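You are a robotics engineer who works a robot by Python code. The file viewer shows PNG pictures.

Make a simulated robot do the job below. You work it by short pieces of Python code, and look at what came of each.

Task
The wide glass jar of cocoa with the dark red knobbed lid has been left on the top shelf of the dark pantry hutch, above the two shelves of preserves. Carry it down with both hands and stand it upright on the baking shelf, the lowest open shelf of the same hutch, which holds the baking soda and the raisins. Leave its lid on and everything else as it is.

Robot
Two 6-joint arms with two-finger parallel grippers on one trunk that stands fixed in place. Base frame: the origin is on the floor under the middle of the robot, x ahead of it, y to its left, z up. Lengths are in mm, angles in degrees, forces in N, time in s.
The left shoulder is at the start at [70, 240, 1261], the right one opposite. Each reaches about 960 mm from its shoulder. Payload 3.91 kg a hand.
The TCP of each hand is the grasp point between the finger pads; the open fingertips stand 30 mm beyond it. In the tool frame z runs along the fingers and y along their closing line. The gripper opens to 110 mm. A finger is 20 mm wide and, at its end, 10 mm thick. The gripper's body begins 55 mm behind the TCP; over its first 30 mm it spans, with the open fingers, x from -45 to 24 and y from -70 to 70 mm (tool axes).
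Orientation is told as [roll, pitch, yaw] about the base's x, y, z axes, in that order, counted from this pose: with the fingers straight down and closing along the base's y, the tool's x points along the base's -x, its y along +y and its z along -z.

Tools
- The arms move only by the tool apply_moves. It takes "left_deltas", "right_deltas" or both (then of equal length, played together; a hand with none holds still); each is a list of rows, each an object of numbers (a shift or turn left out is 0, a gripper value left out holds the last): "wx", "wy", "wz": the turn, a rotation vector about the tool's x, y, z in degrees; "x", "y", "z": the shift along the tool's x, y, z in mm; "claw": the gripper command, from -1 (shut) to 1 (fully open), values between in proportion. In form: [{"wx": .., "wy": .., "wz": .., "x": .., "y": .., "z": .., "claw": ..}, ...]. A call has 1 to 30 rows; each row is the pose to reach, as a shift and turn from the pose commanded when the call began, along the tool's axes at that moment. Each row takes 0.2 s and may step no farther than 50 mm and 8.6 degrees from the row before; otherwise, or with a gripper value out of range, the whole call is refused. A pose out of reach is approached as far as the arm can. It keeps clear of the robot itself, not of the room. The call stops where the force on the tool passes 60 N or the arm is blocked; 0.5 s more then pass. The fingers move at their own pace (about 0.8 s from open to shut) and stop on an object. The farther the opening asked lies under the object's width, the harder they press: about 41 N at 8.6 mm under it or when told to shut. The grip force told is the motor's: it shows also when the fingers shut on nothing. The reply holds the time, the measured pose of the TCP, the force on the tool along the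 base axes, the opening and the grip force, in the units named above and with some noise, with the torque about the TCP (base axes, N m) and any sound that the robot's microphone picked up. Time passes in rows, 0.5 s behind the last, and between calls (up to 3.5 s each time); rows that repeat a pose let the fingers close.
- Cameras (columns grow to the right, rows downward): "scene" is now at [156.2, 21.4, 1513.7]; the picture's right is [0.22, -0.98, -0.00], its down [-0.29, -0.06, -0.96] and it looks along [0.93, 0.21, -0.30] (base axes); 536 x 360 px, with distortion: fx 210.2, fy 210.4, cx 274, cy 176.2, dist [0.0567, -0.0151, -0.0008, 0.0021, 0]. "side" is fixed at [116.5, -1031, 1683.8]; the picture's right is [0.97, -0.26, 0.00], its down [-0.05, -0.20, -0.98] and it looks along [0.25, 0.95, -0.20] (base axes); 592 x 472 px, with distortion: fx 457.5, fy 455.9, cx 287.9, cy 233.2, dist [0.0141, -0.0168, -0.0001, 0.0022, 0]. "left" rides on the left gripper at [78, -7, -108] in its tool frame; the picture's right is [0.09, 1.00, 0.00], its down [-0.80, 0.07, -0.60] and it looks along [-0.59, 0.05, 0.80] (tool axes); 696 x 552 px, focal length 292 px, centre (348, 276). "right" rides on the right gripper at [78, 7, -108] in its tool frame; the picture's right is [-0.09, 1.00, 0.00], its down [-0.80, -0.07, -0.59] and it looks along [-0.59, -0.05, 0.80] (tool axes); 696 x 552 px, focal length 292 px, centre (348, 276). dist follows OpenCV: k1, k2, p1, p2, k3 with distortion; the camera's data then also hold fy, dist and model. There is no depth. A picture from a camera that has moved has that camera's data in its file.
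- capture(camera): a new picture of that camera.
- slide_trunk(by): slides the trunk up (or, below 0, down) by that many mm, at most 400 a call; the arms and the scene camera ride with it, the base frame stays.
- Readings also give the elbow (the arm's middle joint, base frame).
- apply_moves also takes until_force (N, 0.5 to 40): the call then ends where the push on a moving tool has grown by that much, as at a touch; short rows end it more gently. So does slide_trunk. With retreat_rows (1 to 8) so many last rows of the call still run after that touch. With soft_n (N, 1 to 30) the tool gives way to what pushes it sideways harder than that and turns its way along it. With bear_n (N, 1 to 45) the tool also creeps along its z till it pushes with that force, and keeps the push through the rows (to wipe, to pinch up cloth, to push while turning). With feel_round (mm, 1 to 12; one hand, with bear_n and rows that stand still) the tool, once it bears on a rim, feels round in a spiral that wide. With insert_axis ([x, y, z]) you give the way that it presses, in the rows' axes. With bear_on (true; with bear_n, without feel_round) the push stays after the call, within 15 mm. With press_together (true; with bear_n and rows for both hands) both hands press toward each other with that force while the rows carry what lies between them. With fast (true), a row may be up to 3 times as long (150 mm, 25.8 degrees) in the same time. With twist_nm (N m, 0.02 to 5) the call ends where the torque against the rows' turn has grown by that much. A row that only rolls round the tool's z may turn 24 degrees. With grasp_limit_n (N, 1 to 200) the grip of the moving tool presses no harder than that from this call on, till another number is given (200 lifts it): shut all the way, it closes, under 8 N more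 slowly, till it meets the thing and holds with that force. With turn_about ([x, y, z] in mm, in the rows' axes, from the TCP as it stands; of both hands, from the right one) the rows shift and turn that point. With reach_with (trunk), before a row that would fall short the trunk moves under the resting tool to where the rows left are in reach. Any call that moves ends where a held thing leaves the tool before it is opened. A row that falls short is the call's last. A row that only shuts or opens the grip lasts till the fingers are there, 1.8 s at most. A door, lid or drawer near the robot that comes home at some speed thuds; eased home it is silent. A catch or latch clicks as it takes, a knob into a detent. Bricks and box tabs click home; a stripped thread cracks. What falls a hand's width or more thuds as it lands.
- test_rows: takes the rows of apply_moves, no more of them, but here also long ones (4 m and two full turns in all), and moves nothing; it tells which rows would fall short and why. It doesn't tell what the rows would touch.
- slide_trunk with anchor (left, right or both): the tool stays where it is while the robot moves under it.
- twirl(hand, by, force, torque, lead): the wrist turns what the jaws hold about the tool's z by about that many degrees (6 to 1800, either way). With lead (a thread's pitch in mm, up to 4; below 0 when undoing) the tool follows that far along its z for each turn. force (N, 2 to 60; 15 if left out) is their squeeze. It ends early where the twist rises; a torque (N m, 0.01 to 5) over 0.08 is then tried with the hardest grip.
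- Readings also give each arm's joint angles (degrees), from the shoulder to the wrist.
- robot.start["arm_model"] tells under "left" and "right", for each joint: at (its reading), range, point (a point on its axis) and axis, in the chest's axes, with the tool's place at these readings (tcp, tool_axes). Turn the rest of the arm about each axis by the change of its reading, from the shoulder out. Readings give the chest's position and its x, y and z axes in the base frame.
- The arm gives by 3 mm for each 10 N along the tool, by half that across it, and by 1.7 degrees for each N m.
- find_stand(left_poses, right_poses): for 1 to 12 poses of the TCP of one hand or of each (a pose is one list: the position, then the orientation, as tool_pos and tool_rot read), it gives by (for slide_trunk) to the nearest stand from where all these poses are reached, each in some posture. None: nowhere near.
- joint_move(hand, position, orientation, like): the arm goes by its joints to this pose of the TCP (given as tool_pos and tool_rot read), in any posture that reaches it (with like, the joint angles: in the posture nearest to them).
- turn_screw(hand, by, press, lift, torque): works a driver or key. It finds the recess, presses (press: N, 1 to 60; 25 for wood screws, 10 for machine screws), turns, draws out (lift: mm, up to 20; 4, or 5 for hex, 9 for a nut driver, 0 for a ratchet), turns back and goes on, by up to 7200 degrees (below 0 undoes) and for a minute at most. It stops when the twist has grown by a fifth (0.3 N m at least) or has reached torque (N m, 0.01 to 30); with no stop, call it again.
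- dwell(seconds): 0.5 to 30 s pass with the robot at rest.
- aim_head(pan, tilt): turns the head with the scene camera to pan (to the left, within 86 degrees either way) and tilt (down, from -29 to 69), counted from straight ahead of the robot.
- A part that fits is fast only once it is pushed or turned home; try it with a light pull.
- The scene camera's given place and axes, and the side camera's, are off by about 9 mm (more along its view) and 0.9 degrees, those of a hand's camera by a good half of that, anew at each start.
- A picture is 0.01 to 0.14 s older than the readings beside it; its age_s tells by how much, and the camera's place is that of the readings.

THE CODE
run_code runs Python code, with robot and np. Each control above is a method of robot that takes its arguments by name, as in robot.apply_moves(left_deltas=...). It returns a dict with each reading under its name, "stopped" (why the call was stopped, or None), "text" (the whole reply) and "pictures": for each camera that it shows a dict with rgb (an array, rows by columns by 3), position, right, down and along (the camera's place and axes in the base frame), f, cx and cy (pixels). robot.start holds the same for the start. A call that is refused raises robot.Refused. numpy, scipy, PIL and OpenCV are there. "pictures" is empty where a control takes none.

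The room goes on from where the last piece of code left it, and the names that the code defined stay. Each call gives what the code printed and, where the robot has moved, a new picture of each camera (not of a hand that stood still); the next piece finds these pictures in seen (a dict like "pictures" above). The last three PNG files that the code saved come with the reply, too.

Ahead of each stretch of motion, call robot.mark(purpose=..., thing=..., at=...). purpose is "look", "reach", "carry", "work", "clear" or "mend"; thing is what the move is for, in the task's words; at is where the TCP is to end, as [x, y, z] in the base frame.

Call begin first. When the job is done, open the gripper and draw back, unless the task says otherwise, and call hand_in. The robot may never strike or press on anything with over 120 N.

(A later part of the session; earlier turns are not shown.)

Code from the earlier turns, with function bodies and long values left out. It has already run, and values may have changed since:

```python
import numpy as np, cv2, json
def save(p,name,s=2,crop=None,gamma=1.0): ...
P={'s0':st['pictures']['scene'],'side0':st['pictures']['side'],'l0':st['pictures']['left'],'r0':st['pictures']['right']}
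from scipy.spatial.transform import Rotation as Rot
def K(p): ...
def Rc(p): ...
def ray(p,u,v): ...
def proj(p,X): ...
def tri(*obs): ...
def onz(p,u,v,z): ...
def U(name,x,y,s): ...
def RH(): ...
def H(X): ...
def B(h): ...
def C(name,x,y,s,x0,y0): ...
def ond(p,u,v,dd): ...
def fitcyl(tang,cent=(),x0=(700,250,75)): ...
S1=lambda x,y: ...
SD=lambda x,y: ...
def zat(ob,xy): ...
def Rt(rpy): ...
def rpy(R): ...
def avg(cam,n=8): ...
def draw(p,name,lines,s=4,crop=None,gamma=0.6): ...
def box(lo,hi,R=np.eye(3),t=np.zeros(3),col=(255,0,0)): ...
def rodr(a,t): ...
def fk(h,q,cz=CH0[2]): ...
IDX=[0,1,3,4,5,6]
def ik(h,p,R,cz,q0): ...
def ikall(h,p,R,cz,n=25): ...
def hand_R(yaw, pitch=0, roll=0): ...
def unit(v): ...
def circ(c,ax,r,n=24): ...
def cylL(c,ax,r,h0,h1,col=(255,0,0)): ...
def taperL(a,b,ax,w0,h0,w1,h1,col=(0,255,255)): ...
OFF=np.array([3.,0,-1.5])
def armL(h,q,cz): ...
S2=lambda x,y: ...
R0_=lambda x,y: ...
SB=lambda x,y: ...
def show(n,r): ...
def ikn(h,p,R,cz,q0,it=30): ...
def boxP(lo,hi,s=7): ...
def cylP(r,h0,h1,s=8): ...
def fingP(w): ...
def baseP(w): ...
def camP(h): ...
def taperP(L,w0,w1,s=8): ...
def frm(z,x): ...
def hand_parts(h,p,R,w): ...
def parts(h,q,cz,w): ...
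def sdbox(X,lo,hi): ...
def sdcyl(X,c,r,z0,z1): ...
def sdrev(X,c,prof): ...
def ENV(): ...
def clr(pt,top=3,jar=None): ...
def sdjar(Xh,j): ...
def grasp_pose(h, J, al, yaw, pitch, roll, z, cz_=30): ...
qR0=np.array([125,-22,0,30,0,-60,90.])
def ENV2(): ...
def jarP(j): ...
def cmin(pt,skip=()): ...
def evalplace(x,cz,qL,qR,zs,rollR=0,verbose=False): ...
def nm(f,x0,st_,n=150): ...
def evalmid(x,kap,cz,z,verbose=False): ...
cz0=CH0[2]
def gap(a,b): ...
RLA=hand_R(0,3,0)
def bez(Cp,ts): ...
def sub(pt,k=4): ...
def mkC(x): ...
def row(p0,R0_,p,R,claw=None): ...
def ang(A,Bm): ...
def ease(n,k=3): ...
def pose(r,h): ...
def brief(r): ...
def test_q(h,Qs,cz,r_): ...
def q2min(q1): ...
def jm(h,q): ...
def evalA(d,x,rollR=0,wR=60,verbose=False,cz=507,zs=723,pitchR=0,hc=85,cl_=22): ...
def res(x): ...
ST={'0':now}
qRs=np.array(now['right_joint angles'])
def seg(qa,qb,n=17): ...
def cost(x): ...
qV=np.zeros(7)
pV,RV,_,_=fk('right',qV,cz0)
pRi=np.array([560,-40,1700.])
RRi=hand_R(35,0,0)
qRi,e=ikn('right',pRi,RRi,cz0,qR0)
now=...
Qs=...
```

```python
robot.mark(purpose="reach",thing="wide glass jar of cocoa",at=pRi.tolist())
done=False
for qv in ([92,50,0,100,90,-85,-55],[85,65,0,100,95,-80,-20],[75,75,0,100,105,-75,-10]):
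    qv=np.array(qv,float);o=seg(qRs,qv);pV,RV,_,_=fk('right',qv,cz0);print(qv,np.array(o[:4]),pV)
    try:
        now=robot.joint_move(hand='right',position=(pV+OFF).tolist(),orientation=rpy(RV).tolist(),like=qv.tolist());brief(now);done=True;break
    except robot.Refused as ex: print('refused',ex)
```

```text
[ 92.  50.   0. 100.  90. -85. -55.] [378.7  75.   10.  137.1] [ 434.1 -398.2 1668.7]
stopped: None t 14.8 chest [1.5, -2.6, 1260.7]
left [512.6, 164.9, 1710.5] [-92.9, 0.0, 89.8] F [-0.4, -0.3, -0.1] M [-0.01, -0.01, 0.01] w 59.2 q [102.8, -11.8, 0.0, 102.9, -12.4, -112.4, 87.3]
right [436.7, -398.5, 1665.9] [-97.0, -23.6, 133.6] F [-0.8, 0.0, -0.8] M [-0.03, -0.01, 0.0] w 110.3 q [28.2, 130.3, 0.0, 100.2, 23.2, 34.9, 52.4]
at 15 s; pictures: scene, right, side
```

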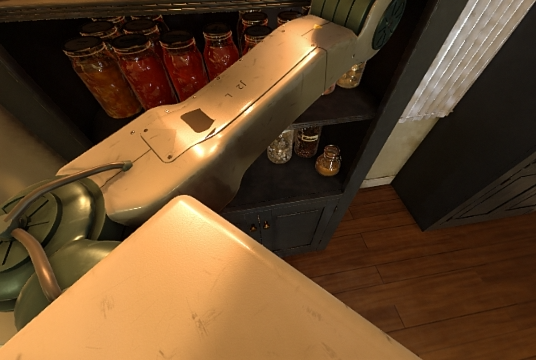

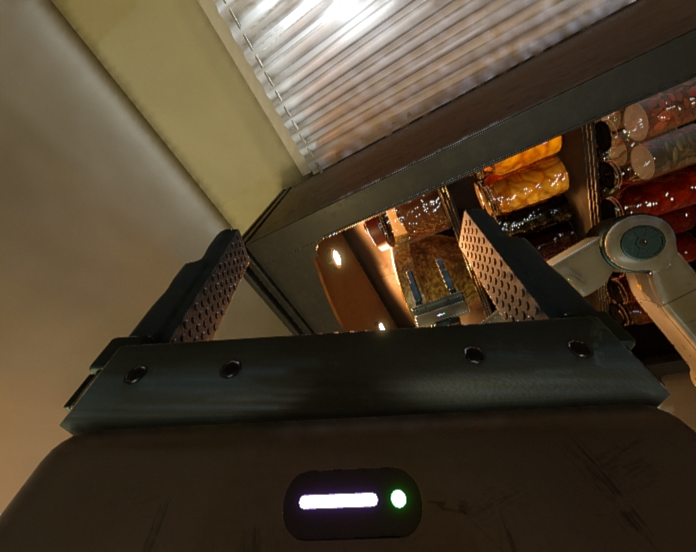

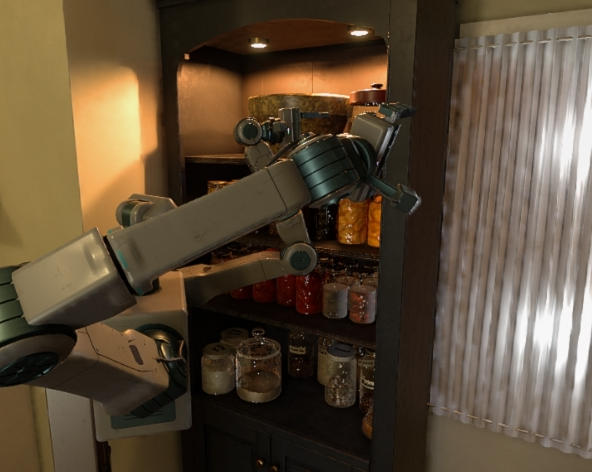

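```python
P['rV']=avg('right');P['rV']['tool']=pose(now,'right');ST['V']=now
qa=np.array(now['right_joint angles'])
print('done path',np.array(seg(qRs,qa)[:4]))
p_,R_,_,_=fk('right',qV,cz0)
for q in ikall('right',p_,R_,cz0,40): print('old qV sols',q,np.array(seg(qRs,q)[:4]))
for q in ikall('right',pV,RV,cz0,40): print('this pose sols',q,np.array(seg(qRs,q)[:4]))
for p_,yw in (([560,-40,1700.],35),([560,-100,1700.],33),([540,-160,1700.],30),([560,-200,1700.],20)):
    for q in ikall('right',np.array(p_)-OFF,hand_R(yw),cz0,30): o=seg(qa,q);print(p_,q,np.array(o[:4]),o[4][8])
```

```text
done path [535.3 181.4   0.  168.6]
old qV sols [ 34.9 125.    0.  105.  -12.5  49.1  72.5] [610.  213.8   0.  194.4]
old qV sols [ 89.6  55.    0.  105.  -80.4 103.5 120.7] [772.8 246.2   0.  266.8]
old qV sols [  89.6   55.     0.   105.    99.6 -103.5  -59.3] [286.9  40.8  17.7 133.7]
this pose sols [ 28.  130.    0.  100.   23.1  35.   52.2] [534.4 181.1   0.  168.6]
this pose sols [ 92.  50.   0. 100. -90.  85. 125.] [731.7 241.9   0.  246.8]
this pose sols [  28.   130.     0.   100.  -157.   -35.  -127.8] [866.2 285.8   0.  359.7]
this pose sols [ 92.  50.   0. 100.  90. -85. -55.] [378.7  75.   10.  137.1]
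[560, -40, 1700.0] [  99.3  -13.     0.    93.2   22.6 -100.6  -83.4] [985.7 236.3  43.4 151.6] [ 558.7 -615.8 1632.5]
[560, -40, 1700.0] [  99.3  -13.     0.    93.2 -157.4  100.6   96.6] [723.9 189.6 143.4  46.8] [ 534.2 -422.7 1526.2]
[560, -100, 1700.0] [  99.4   -5.4    0.    95.  -151.6  102.4   97.6] [649.7 172.5 138.2  49.7] [ 511.8 -430.1 1531.5]
[560, -100, 1700.0] [  99.4   -5.4    0.    95.1   28.4 -102.4  -82.4] [911.9 220.6  35.3 149.7] [ 536.4 -623.1 1642.9]
[540, -160, 1700.0] [ 100.3    2.1    0.    98.4 -146.4  105.9   99.9] [572.6 154.2 134.4  55.4] [ 485.3 -431.2 1535.2]
[540, -160, 1700.0] [ 100.3    2.1    0.    98.4   33.6 -105.9  -80.1] [826.6 195.1  24.2 147.3] [ 510.5 -624.6 1655.4]
[560, -200, 1700.0] [ 100.     3.6    0.    97.6 -155.4  106.3   96.7] [566.1 165.2 137.4  63.4] [ 495.1 -446.  1532.2]
[560, -200, 1700.0] [ 100.     3.6    0.    97.6   24.6 -106.4  -83.3] [802.2 212.9  23.4 146.9] [ 503.4 -637.7 1658.3]
at 15 s; pictures: none, as the robot has not moved
```

```python
def cost(x):
    q=np.zeros(7);q[IDX]=x;L,dev,sink,rot,ps=seg(qa,q);L2,_,_,rot2,_=seg(q,qRi,7)
    return L+1.1*L2+2*(rot+1.1*rot2)+1.5*(np.abs(q-qa).sum()+np.abs(q-qRi).sum())+20*max(0,dev-170)+20*max(0,sink-35)+50*max(0,q[1]-28)+50*max(0,4-jm('right',q).min())+50*max(0,q[5]+25)
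best=None
for x0 in ([100,25,98,10,-70,-50],[100,20,98,-30,-40,0],[100,10,98,40,-100,-80]):
    x=nm(cost,x0,[10]*6,700);print(x,cost(x))
    if best is None or cost(x)<cost(best): best=x
qV=np.zeros(7);qV[IDX]=best;o=seg(qa,qV);print(qV,np.array(o[:4]));print(o[4][::2]);pV,RV,_,_=fk('right',qV,cz0);print(pV,RV[:,2]*100)
print(seg(qV,qRi)[4][::2])
```

```text
[ 70.3  21.3 127.8  23.2 -53.3 -46.3] 1697.5004926818433
[ 69.4  28.  128.4  23.2 -52.3 -40.1] 1699.2450665456627
[ 69.2  23.8 128.5  23.4 -53.4 -45.7] 1698.3138372721176
[ 70.3  21.3   0.  127.8  23.2 -53.3 -46.3] [311.6  82.8  20.   57. ]
[[ 432.6 -396.1 1669.6]
 [ 435.2 -437.  1662.3]
 [ 443.9 -462.7 1649.8]
 [ 457.4 -471.3 1636.3]
 [ 473.  -461.8 1625.5]
 [ 486.7 -434.9 1620.1]
 [ 493.9 -392.4 1621.3]
 [ 490.  -337.4 1628.7]
 [ 471.5 -274.2 1639.9]]
[ 471.5 -274.2 1639.9] [60.9 21.6 76.3]
[[ 471.5 -274.2 1639.9]
 [ 499.6 -267.1 1652.5]
 [ 524.4 -252.3 1663.7]
 [ 545.  -230.3 1673.7]
 [ 560.5 -201.4 1682.6]
 [ 569.9 -166.6 1690.1]
 [ 572.6 -127.2 1696.1]
 [ 568.3  -84.5 1700. ]
 [ 557.   -40.  1701.5]]
at 15 s; pictures: none, as the robot has not moved
```

```python
robot.mark(purpose="reach",thing="wide glass jar of cocoa",at=pRi.tolist())
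try:
    now=robot.joint_move(hand='right',position=(pV+OFF).tolist(),orientation=rpy(RV).tolist(),like=qV.tolist());brief(now)
    qa=np.array(now['right_joint angles']);czn=now['chest position'][2];p0,Ra=pose(now,'right')
    Qs=[qa+(qRi-qa)*t for t in ease(12,2)]
    rows=[row(p0,Ra,fk('right',q,czn)[0]+OFF,fk('right',q,czn)[1],0.09) for q in Qs]
    t=robot.test_rows(right_deltas=rows)['text'];print(t)
    if 'every row' in t and np.abs(qa-qV).max()<5:
        now=robot.apply_moves(right_deltas=rows);brief(now)
        robot.mark(purpose="look",thing="wide glass jar of cocoa",at=pRi.tolist())
        now=robot.aim_head(pan=8,tilt=-20);ST['2']=now
        P['s4']=avg('scene');P['side3']=avg('side');P['r1']=avg('right');P['r1']['tool']=pose(now,'right')
        save(P['s4'],'a.png',3,gamma=0.6)
        save(P['r1'],'b.png',2,gamma=0.6)
        save(P['side3'],'c.png',2.5,gamma=0.5)
except robot.Refused as ex: print('refused',ex)
```

```text
refused it found no way there; nothing moved
at 15 s; pictures: scene, side
```

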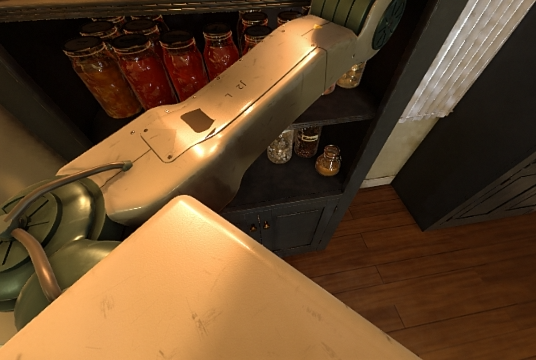

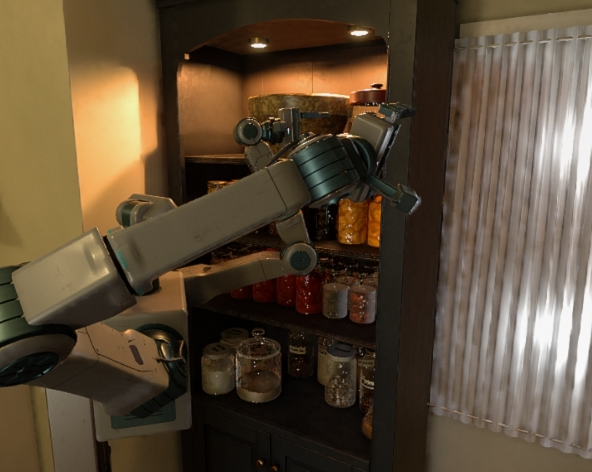

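```python
from scipy.interpolate import PchipInterpolator
qa=np.array(now['right_joint angles']);p0,Ra=pose(now,'right')
dOFF=p0-fk('right',qa,cz0)[0];print(dOFF)
def jpath(h,W,cz,n,k=2,off=OFF):
    W=np.array(W,float);u=np.r_[0,np.cumsum(np.abs(np.diff(W[:,1])))];f=PchipInterpolator(u/u[-1],W)
    Q=f(np.linspace(0,1,301));F=[fk(h,q,cz) for q in Q]
    m=np.r_[0,np.cumsum([max(np.linalg.norm(b[0]-a[0])/50,ang(a[1],b[1])/8.6,np.abs(d).max()/10) for a,b,d in zip(F[:-1],F[1:],np.diff(Q,axis=0))])]
    ii=np.searchsorted(m,ease(n,k)*m[-1]-1e-9)
    return Q[ii],[(F[i][0]+off,F[i][1]) for i in ii],m[-1],sum(np.linalg.norm(b[0]-a[0]) for a,b in zip(F[:-1],F[1:]))
cands={}
for q4 in (110,122):
 for win in (6,10,15):
  for dq1 in (0,4):
    W=[qa,[55+dq1,90+win,0,q4,23,12,25],[55-dq1,90-win,0,q4,23,-10,15],[75,35,0,q4,23,-55,-35],qRi]
    Q,PS,m,L=jpath('right',W,cz0,30)
    rows=[row(p0,Ra,p,R,0.09) for p,R in PS];t=robot.test_rows(right_deltas=rows)['text'];cands[q4,win,dq1]=(Q,PS,rows)
    print(q4,win,dq1,round(m,1),round(L),t if 'every' in t else t[t.find('('):][:80])
```

```text
[ 4.1 -2.4 -3.7]
110 6 0 21.1 882 (row 19: joint 2 at its end (1 is at the shoulder); short by 10.0 mm and 1.0 deg
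110 6 4 22.5 977 (row 20: joint 2 at its end (1 is at the shoulder); short by 24.0 mm and 3.0 deg
110 10 0 21.0 872 (row 19: joint 2 at its end (1 is at the shoulder); short by 12.0 mm and 1.0 deg
110 10 4 22.7 964 (row 20: joint 2 at its end (1 is at the shoulder); short by 20.0 mm and 2.0 deg
110 15 0 21.5 881 (row 20: joint 2 at its end (1 is at the shoulder); short by 38.0 mm and 5.0 deg
110 15 4 23.4 979 (row 20: joint 2 at its end (1 is at the shoulder); short by 9.0 mm and 1.0 degr
122 6 0 20.0 740 every row is in reach
122 6 4 21.0 824 every row is in reach
122 10 0 19.7 724 (row 20: joint 2 at its end (1 is at the shoulder); short by 31.0 mm and 4.0 deg
122 10 4 20.9 810 (row 20: joint 2 at its end (1 is at the shoulder); short by 16.0 mm and 2.0 deg
122 15 0 20.1 724 (row 20: joint 2 at its end (1 is at the shoulder); short by 25.0 mm and 4.0 deg
122 15 4 21.1 818 (row 20: joint 2 at its end (1 is at the shoulder); short by 12.0 mm and 1.0 deg
at 15 s; pictures: scene, side
```

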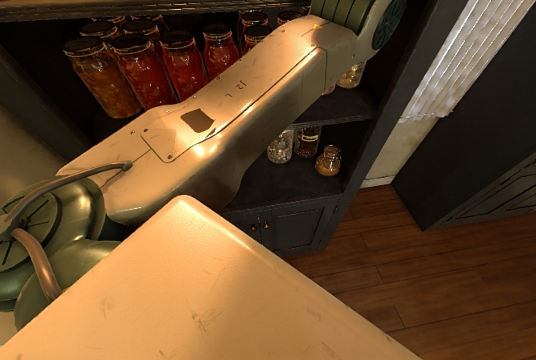

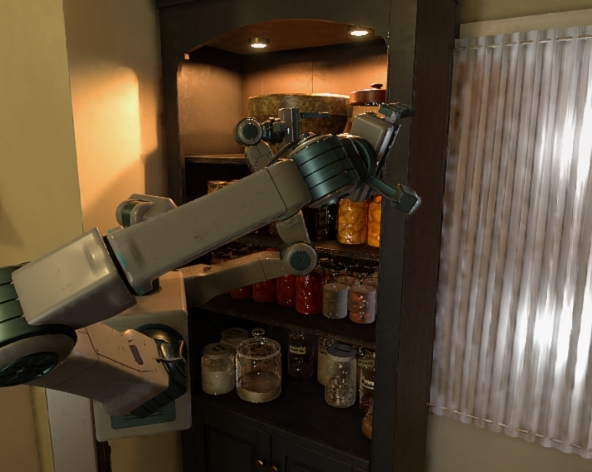

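```python
robot.mark(purpose="look",thing="room for the right elbow",at=now['right_tool_pos'])
now=robot.aim_head(pan=-85,tilt=25)
P['sR']=avg('scene',3)
Q=cands[122,6,4][0]
draw(P['sR'],'a.png',[([fk('right',q,cz0)[2][3] for q in Q],(255,0,0)),([fk('right',q,cz0)[0] for q in Q],(0,255,0))],3)
p0,Ra=pose(now,'right')
probe=row(p0,Ra,pRi+[20,-80,0],hand_R(5))
def mk(q4,win,dq1,push,n=29,d6=0):
    W=[qa,[55+dq1,90+win,0,q4,23,20+d6,25],[55-dq1,90-win,0,q4,23,10+d6,20],[75,35,0,q4,23,-55,-35],qRi]
    Q,PS,m,L=jpath('right',W,cz0,n)
    rows=[]
    for q,(p,R) in zip(Q,PS):
        pts=fk('right',q,cz0)[2];rows.append(row(p0,Ra,p-push*np.exp(-((q[1]-90)/15)**2)*unit(pts[5]-pts[3]),R,0.09))
    return rows
for q4 in (118,124):
 for win in (6,10):
  for dq1 in (0,3):
    out=[]
    for push in (-2,0,2,4,6,8):
        t=robot.test_rows(right_deltas=mk(q4,win,dq1,push)+[probe])['text']
        out.append('ok' if 'every' in t else t[t.find('row'):t.find('(')][:16])
    print(q4,win,dq1,out)
```

```text
118 6 0 ['row 19, 20, 21, ', 'row 19, 20, 21, ', 'row 12 ', 'ok', 'row 8, 9 ', 'row 8, 9, 10 ']
118 6 3 ['row 20, 21, 22, ', 'row 20, 21, 22, ', 'row 12 ', 'row 10 ', 'row 9, 10, 11 ', 'row 8, 9, 10, 11']
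118 10 0 ['row 19, 20, 21, ', 'row 19, 20, 21, ', 'ok', 'ok', 'row 9 ', 'row 8, 9 ']
118 10 3 ['row 20, 21, 22, ', 'row 20, 21, 22, ', 'ok', 'ok', 'row 9, 10 ', 'row 8, 9, 10 ']
124 6 0 ['row 19, 20, 21, ', 'row 19, 20, 21, ', 'ok', 'ok', 'row 8, 9 ', 'row 8, 9, 10, 12']
124 6 3 ['row 20, 21, 22, ', 'row 20, 21, 22, ', 'ok', 'row 9 ', 'row 9, 10, 11 ', 'row 8, 9, 10, 11']
124 10 0 ['row 19, 20, 21, ', 'row 19, 20, 21, ', 'ok', 'ok', 'row 8, 9 ', 'row 8, 9 ']
124 10 3 ['row 20, 21, 22, ', 'row 20, 21, 22, ', 'row 12 ', 'ok', 'row 9, 10 ', 'row 8, 9, 10 ']
at 17 s; pictures: scene, side, a.png
```

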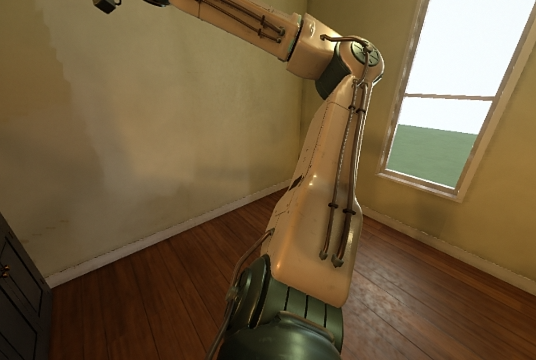

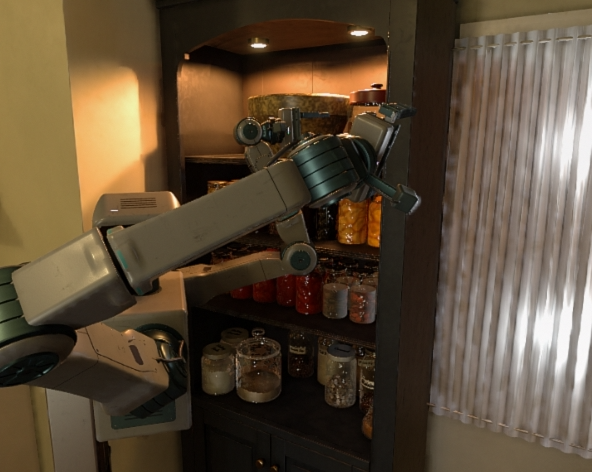

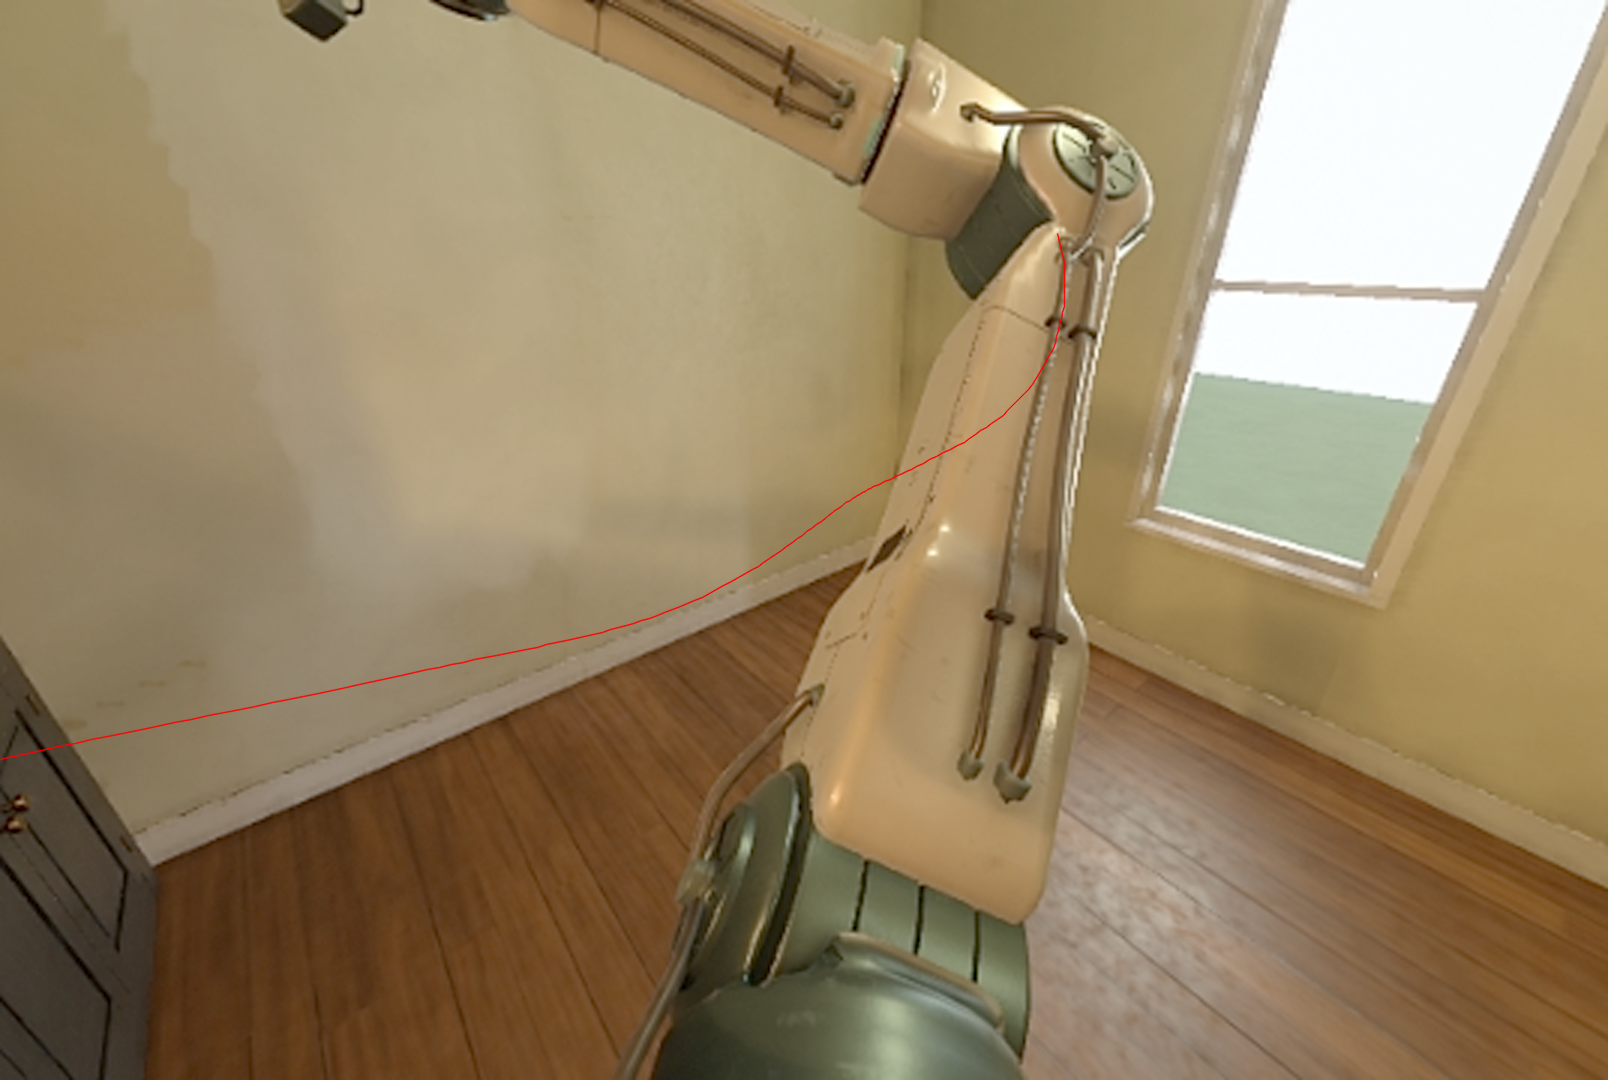

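```python
rows=mk(124,10,0,4.5);print(robot.test_rows(right_deltas=rows+[probe])['text'])
def unrow(p0,Ra,r): return p0+Ra@np.array([r['x'],r['y'],r['z']]),Ra@Rot.from_rotvec([r['wx'],r['wy'],r['wz']],degrees=True).as_matrix()
PS=[unrow(p0,Ra,r_) for r_ in rows]
robot.mark(purpose="reach",thing="wide glass jar of cocoa",at=pRi.tolist())
now=robot.apply_moves(right_deltas=rows[:16]);brief(now)
if now['right_joint angles'][1]<85 and not now['stopped']:
    rows2=[row(*PS[15],p,R) for p,R in PS[16:]]
    t=robot.test_rows(right_deltas=rows2)['text'];print(t)
    if 'every row' in t:
        now=robot.apply_moves(right_deltas=rows2);brief(now)
        robot.mark(purpose="look",thing="wide glass jar of cocoa",at=pRi.tolist())
        now=robot.aim_head(pan=8,tilt=-20);ST['2']=now
        P['s4']=avg('scene');P['side3']=avg('side');P['r1']=avg('right');P['r1']['tool']=pose(now,'right')
        save(P['s4'],'a.png',3,gamma=0.6)
        save(P['r1'],'b.png',2,gamma=0.6)
        save(P['side3'],'c.png',2.5,gamma=0.5)
```

```text
right hand would fall short: row 9 (row 9: the arm can't take that pose from this posture; short by 20.0 mm and 7.0 degrees; another posture of the arm reaches the last pose; with reach_with the robot looks for a place from which the rows are in reach)
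stopped: None t 21.9 chest [3.4, -1.8, 1260.1]
left [512.7, 164.3, 1710.5] [-92.9, 0.1, 89.9] F [0.3, -0.3, -0.3] M [-0.01, -0.03, 0.05] w 59.2 q [102.9, -11.9, 0.0, 103.0, -12.5, -112.5, 87.3]
right [433.9, -377.2, 1668.7] [-150.4, -14.7, 132.1] F [-0.7, 0.3, -0.2] M [-0.03, -0.01, 0.03] w 59.4 q [68.2, 48.2, 0.0, 124.0, 23.9, -35.4, -17.5]
right joints allow a turn about the tool's z of : [190.0, -150.0]
every row is in reach
stopped: None t 25.9 chest [3.6, -1.1, 1259.8]
left [513.3, 167.3, 1711.5] [-92.9, 0.1, 89.7] F [0.2, -0.5, 0.3] M [0.01, 0.0, 0.01] w 59.2 q [102.9, -12.0, 0.0, 103.0, -12.6, -112.6, 87.3]
right [558.4, -38.4, 1701.7] [-90.2, 0.2, 125.4] F [1.1, -0.1, -1.1] M [-0.03, 0.0, 0.03] w 59.4 q [99.7, -12.9, 0.0, 93.6, 23.0, -100.8, -83.2]
right joints allow a turn about the tool's z of : [250.0, -80.0]
at 28 s; pictures: scene, right, side, a.png, b.png, c.png
```

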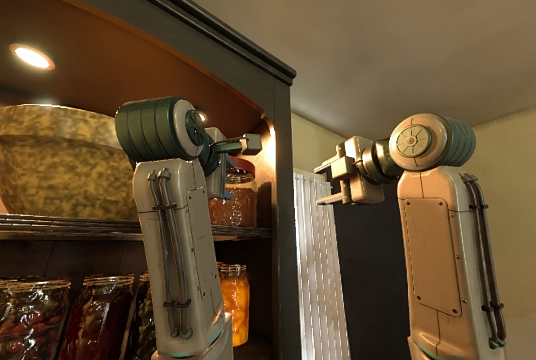

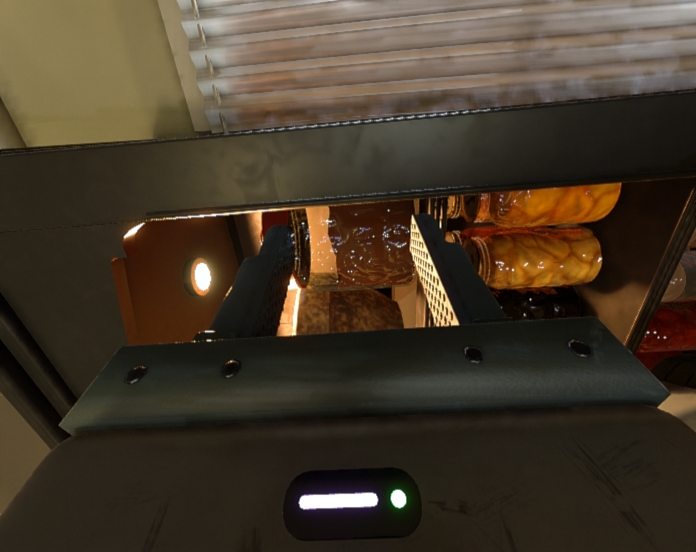

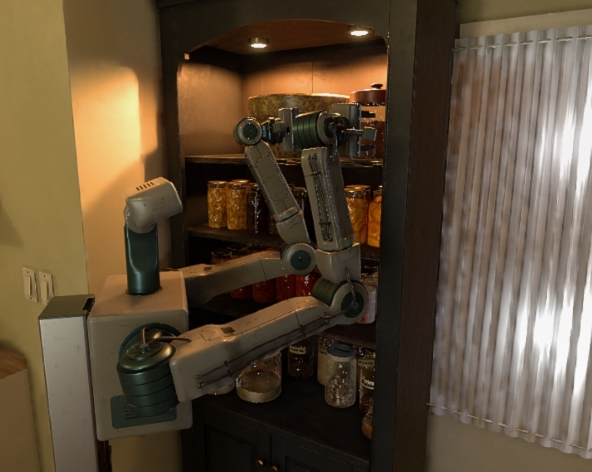

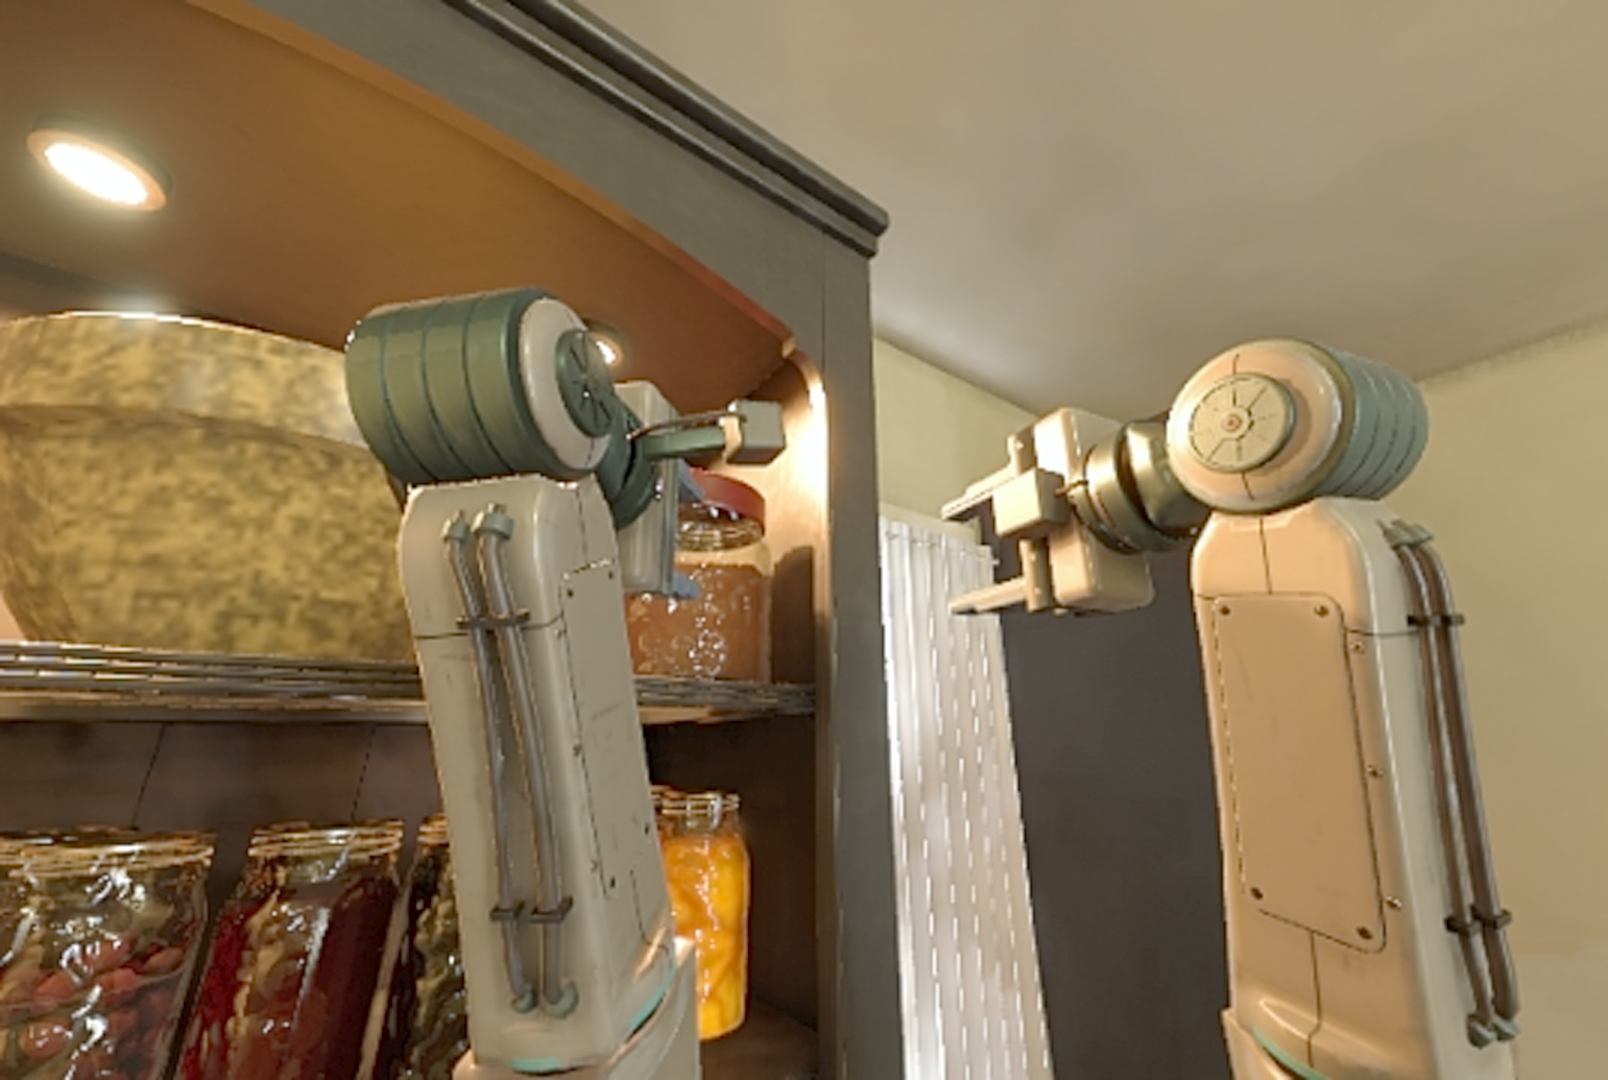

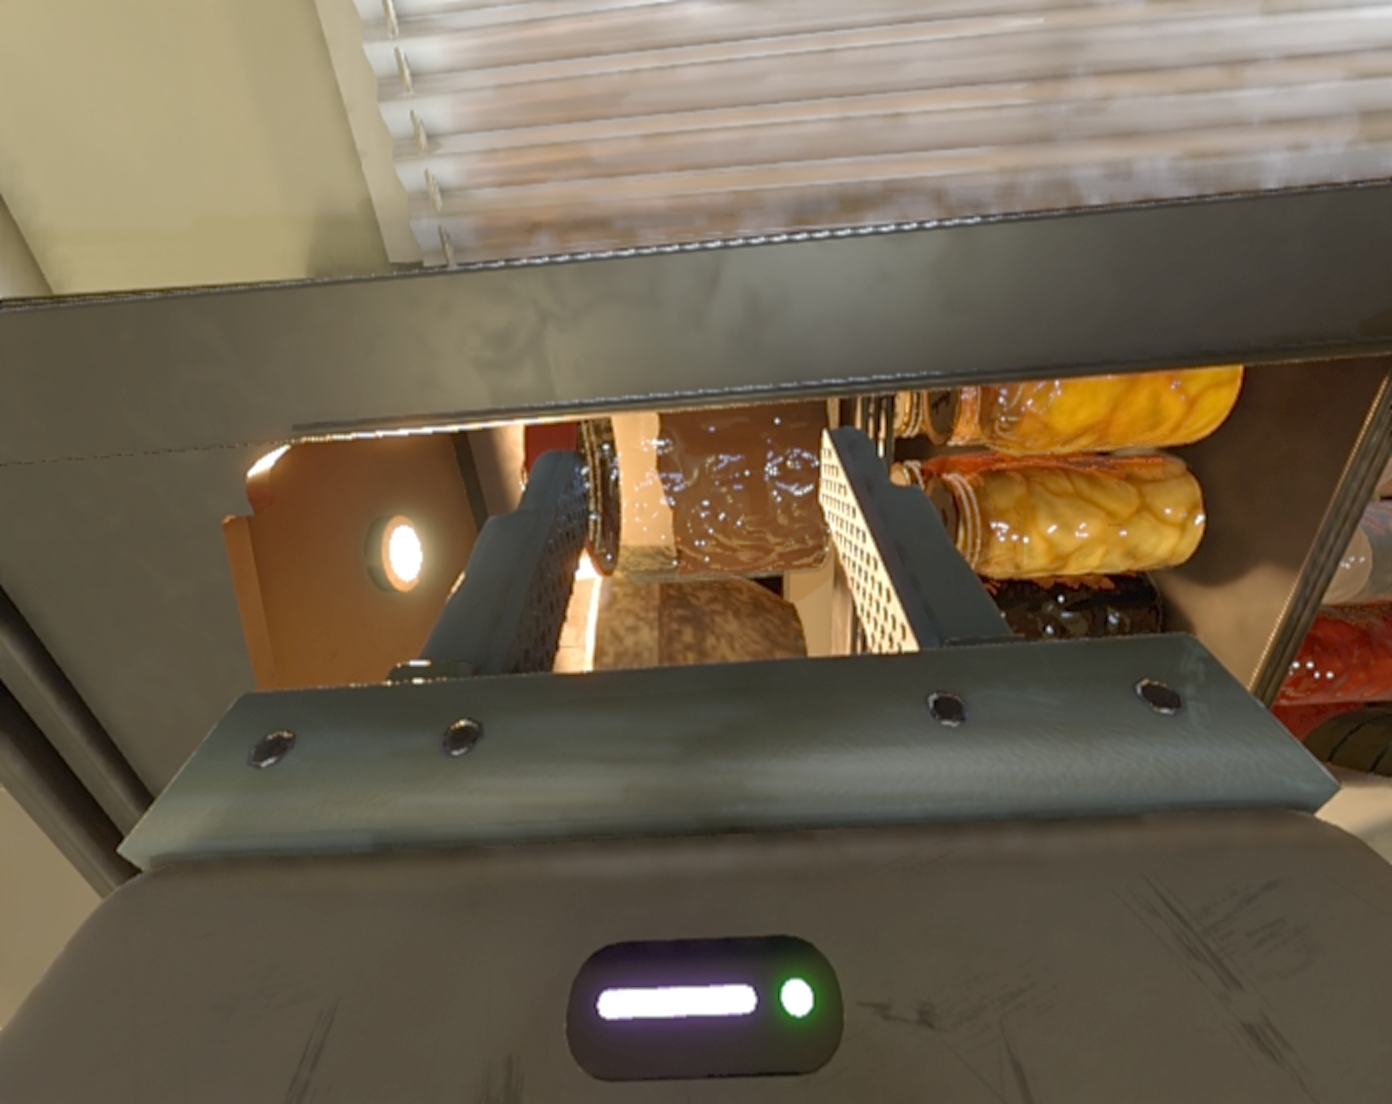

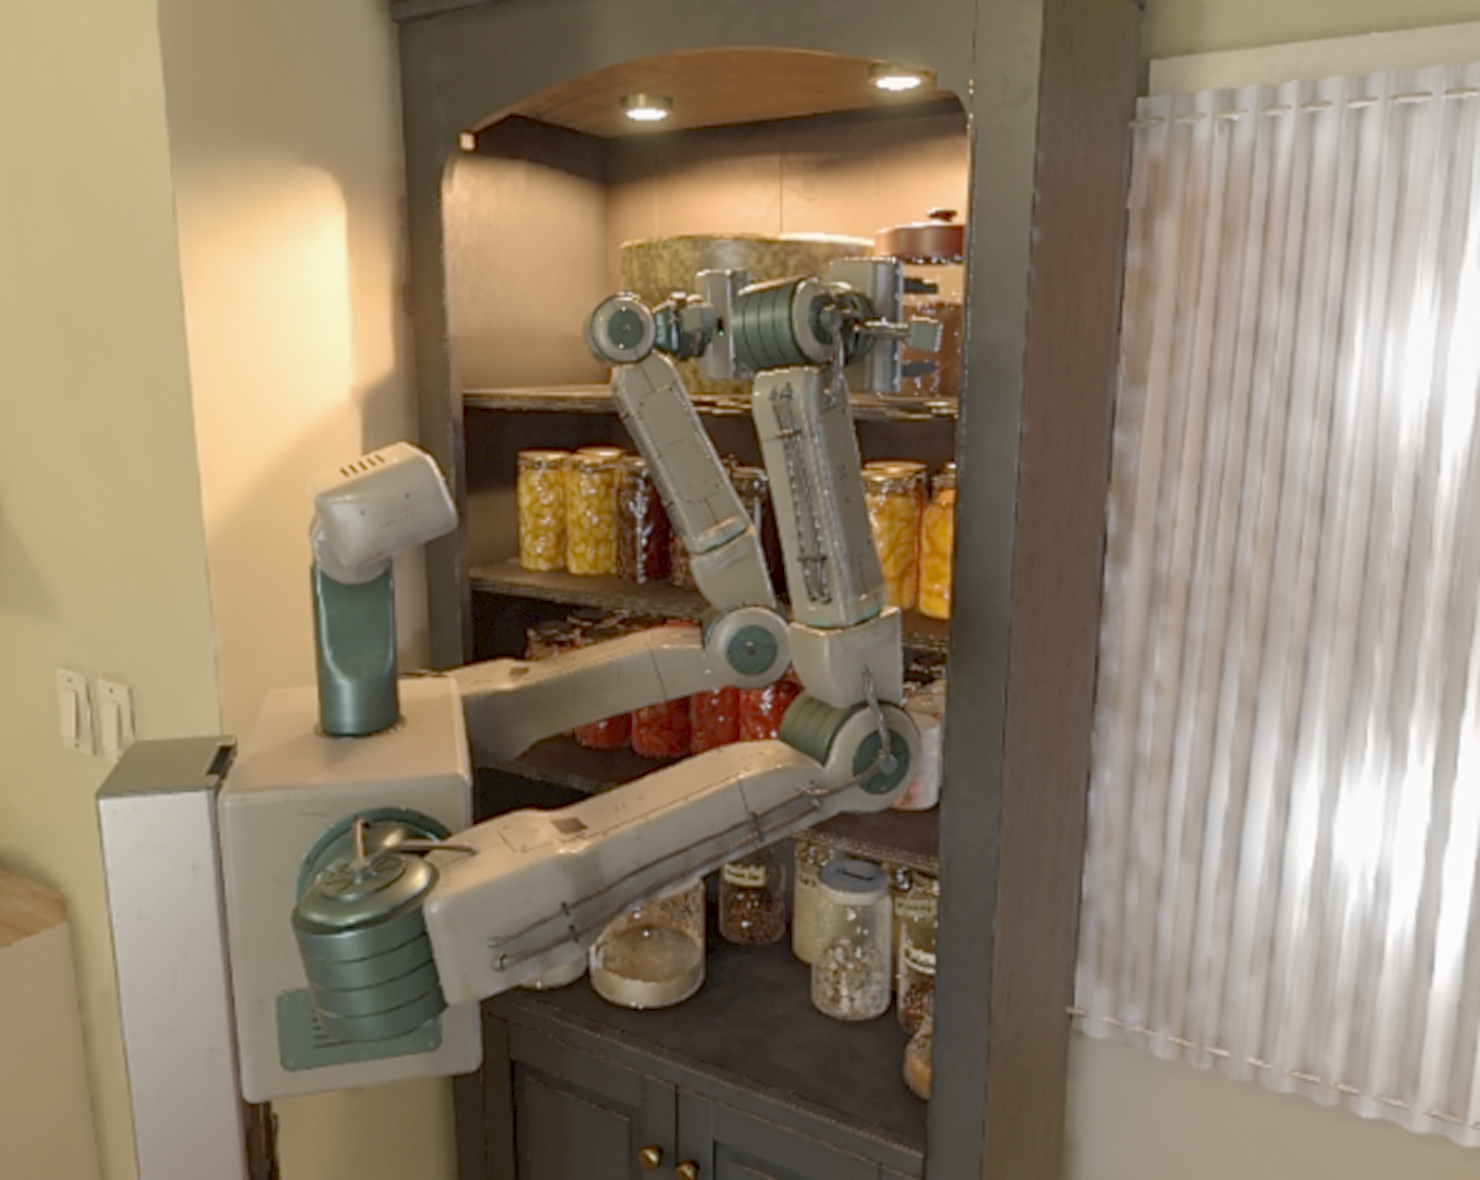

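```python
P['l2']=avg('left');P['l2']['tool']=pose(now,'left')
save(P['l2'],'a.png',5,crop=(190,60,510,340),gamma=0.7)
save(P['r1'],'b.png',5,crop=(190,100,510,350),gamma=0.5)
save(P['s4'],'c.png',6,crop=(190,90,460,250),gamma=0.7)
```

```text
at 28 s; pictures: a.png, b.png, c.png
```

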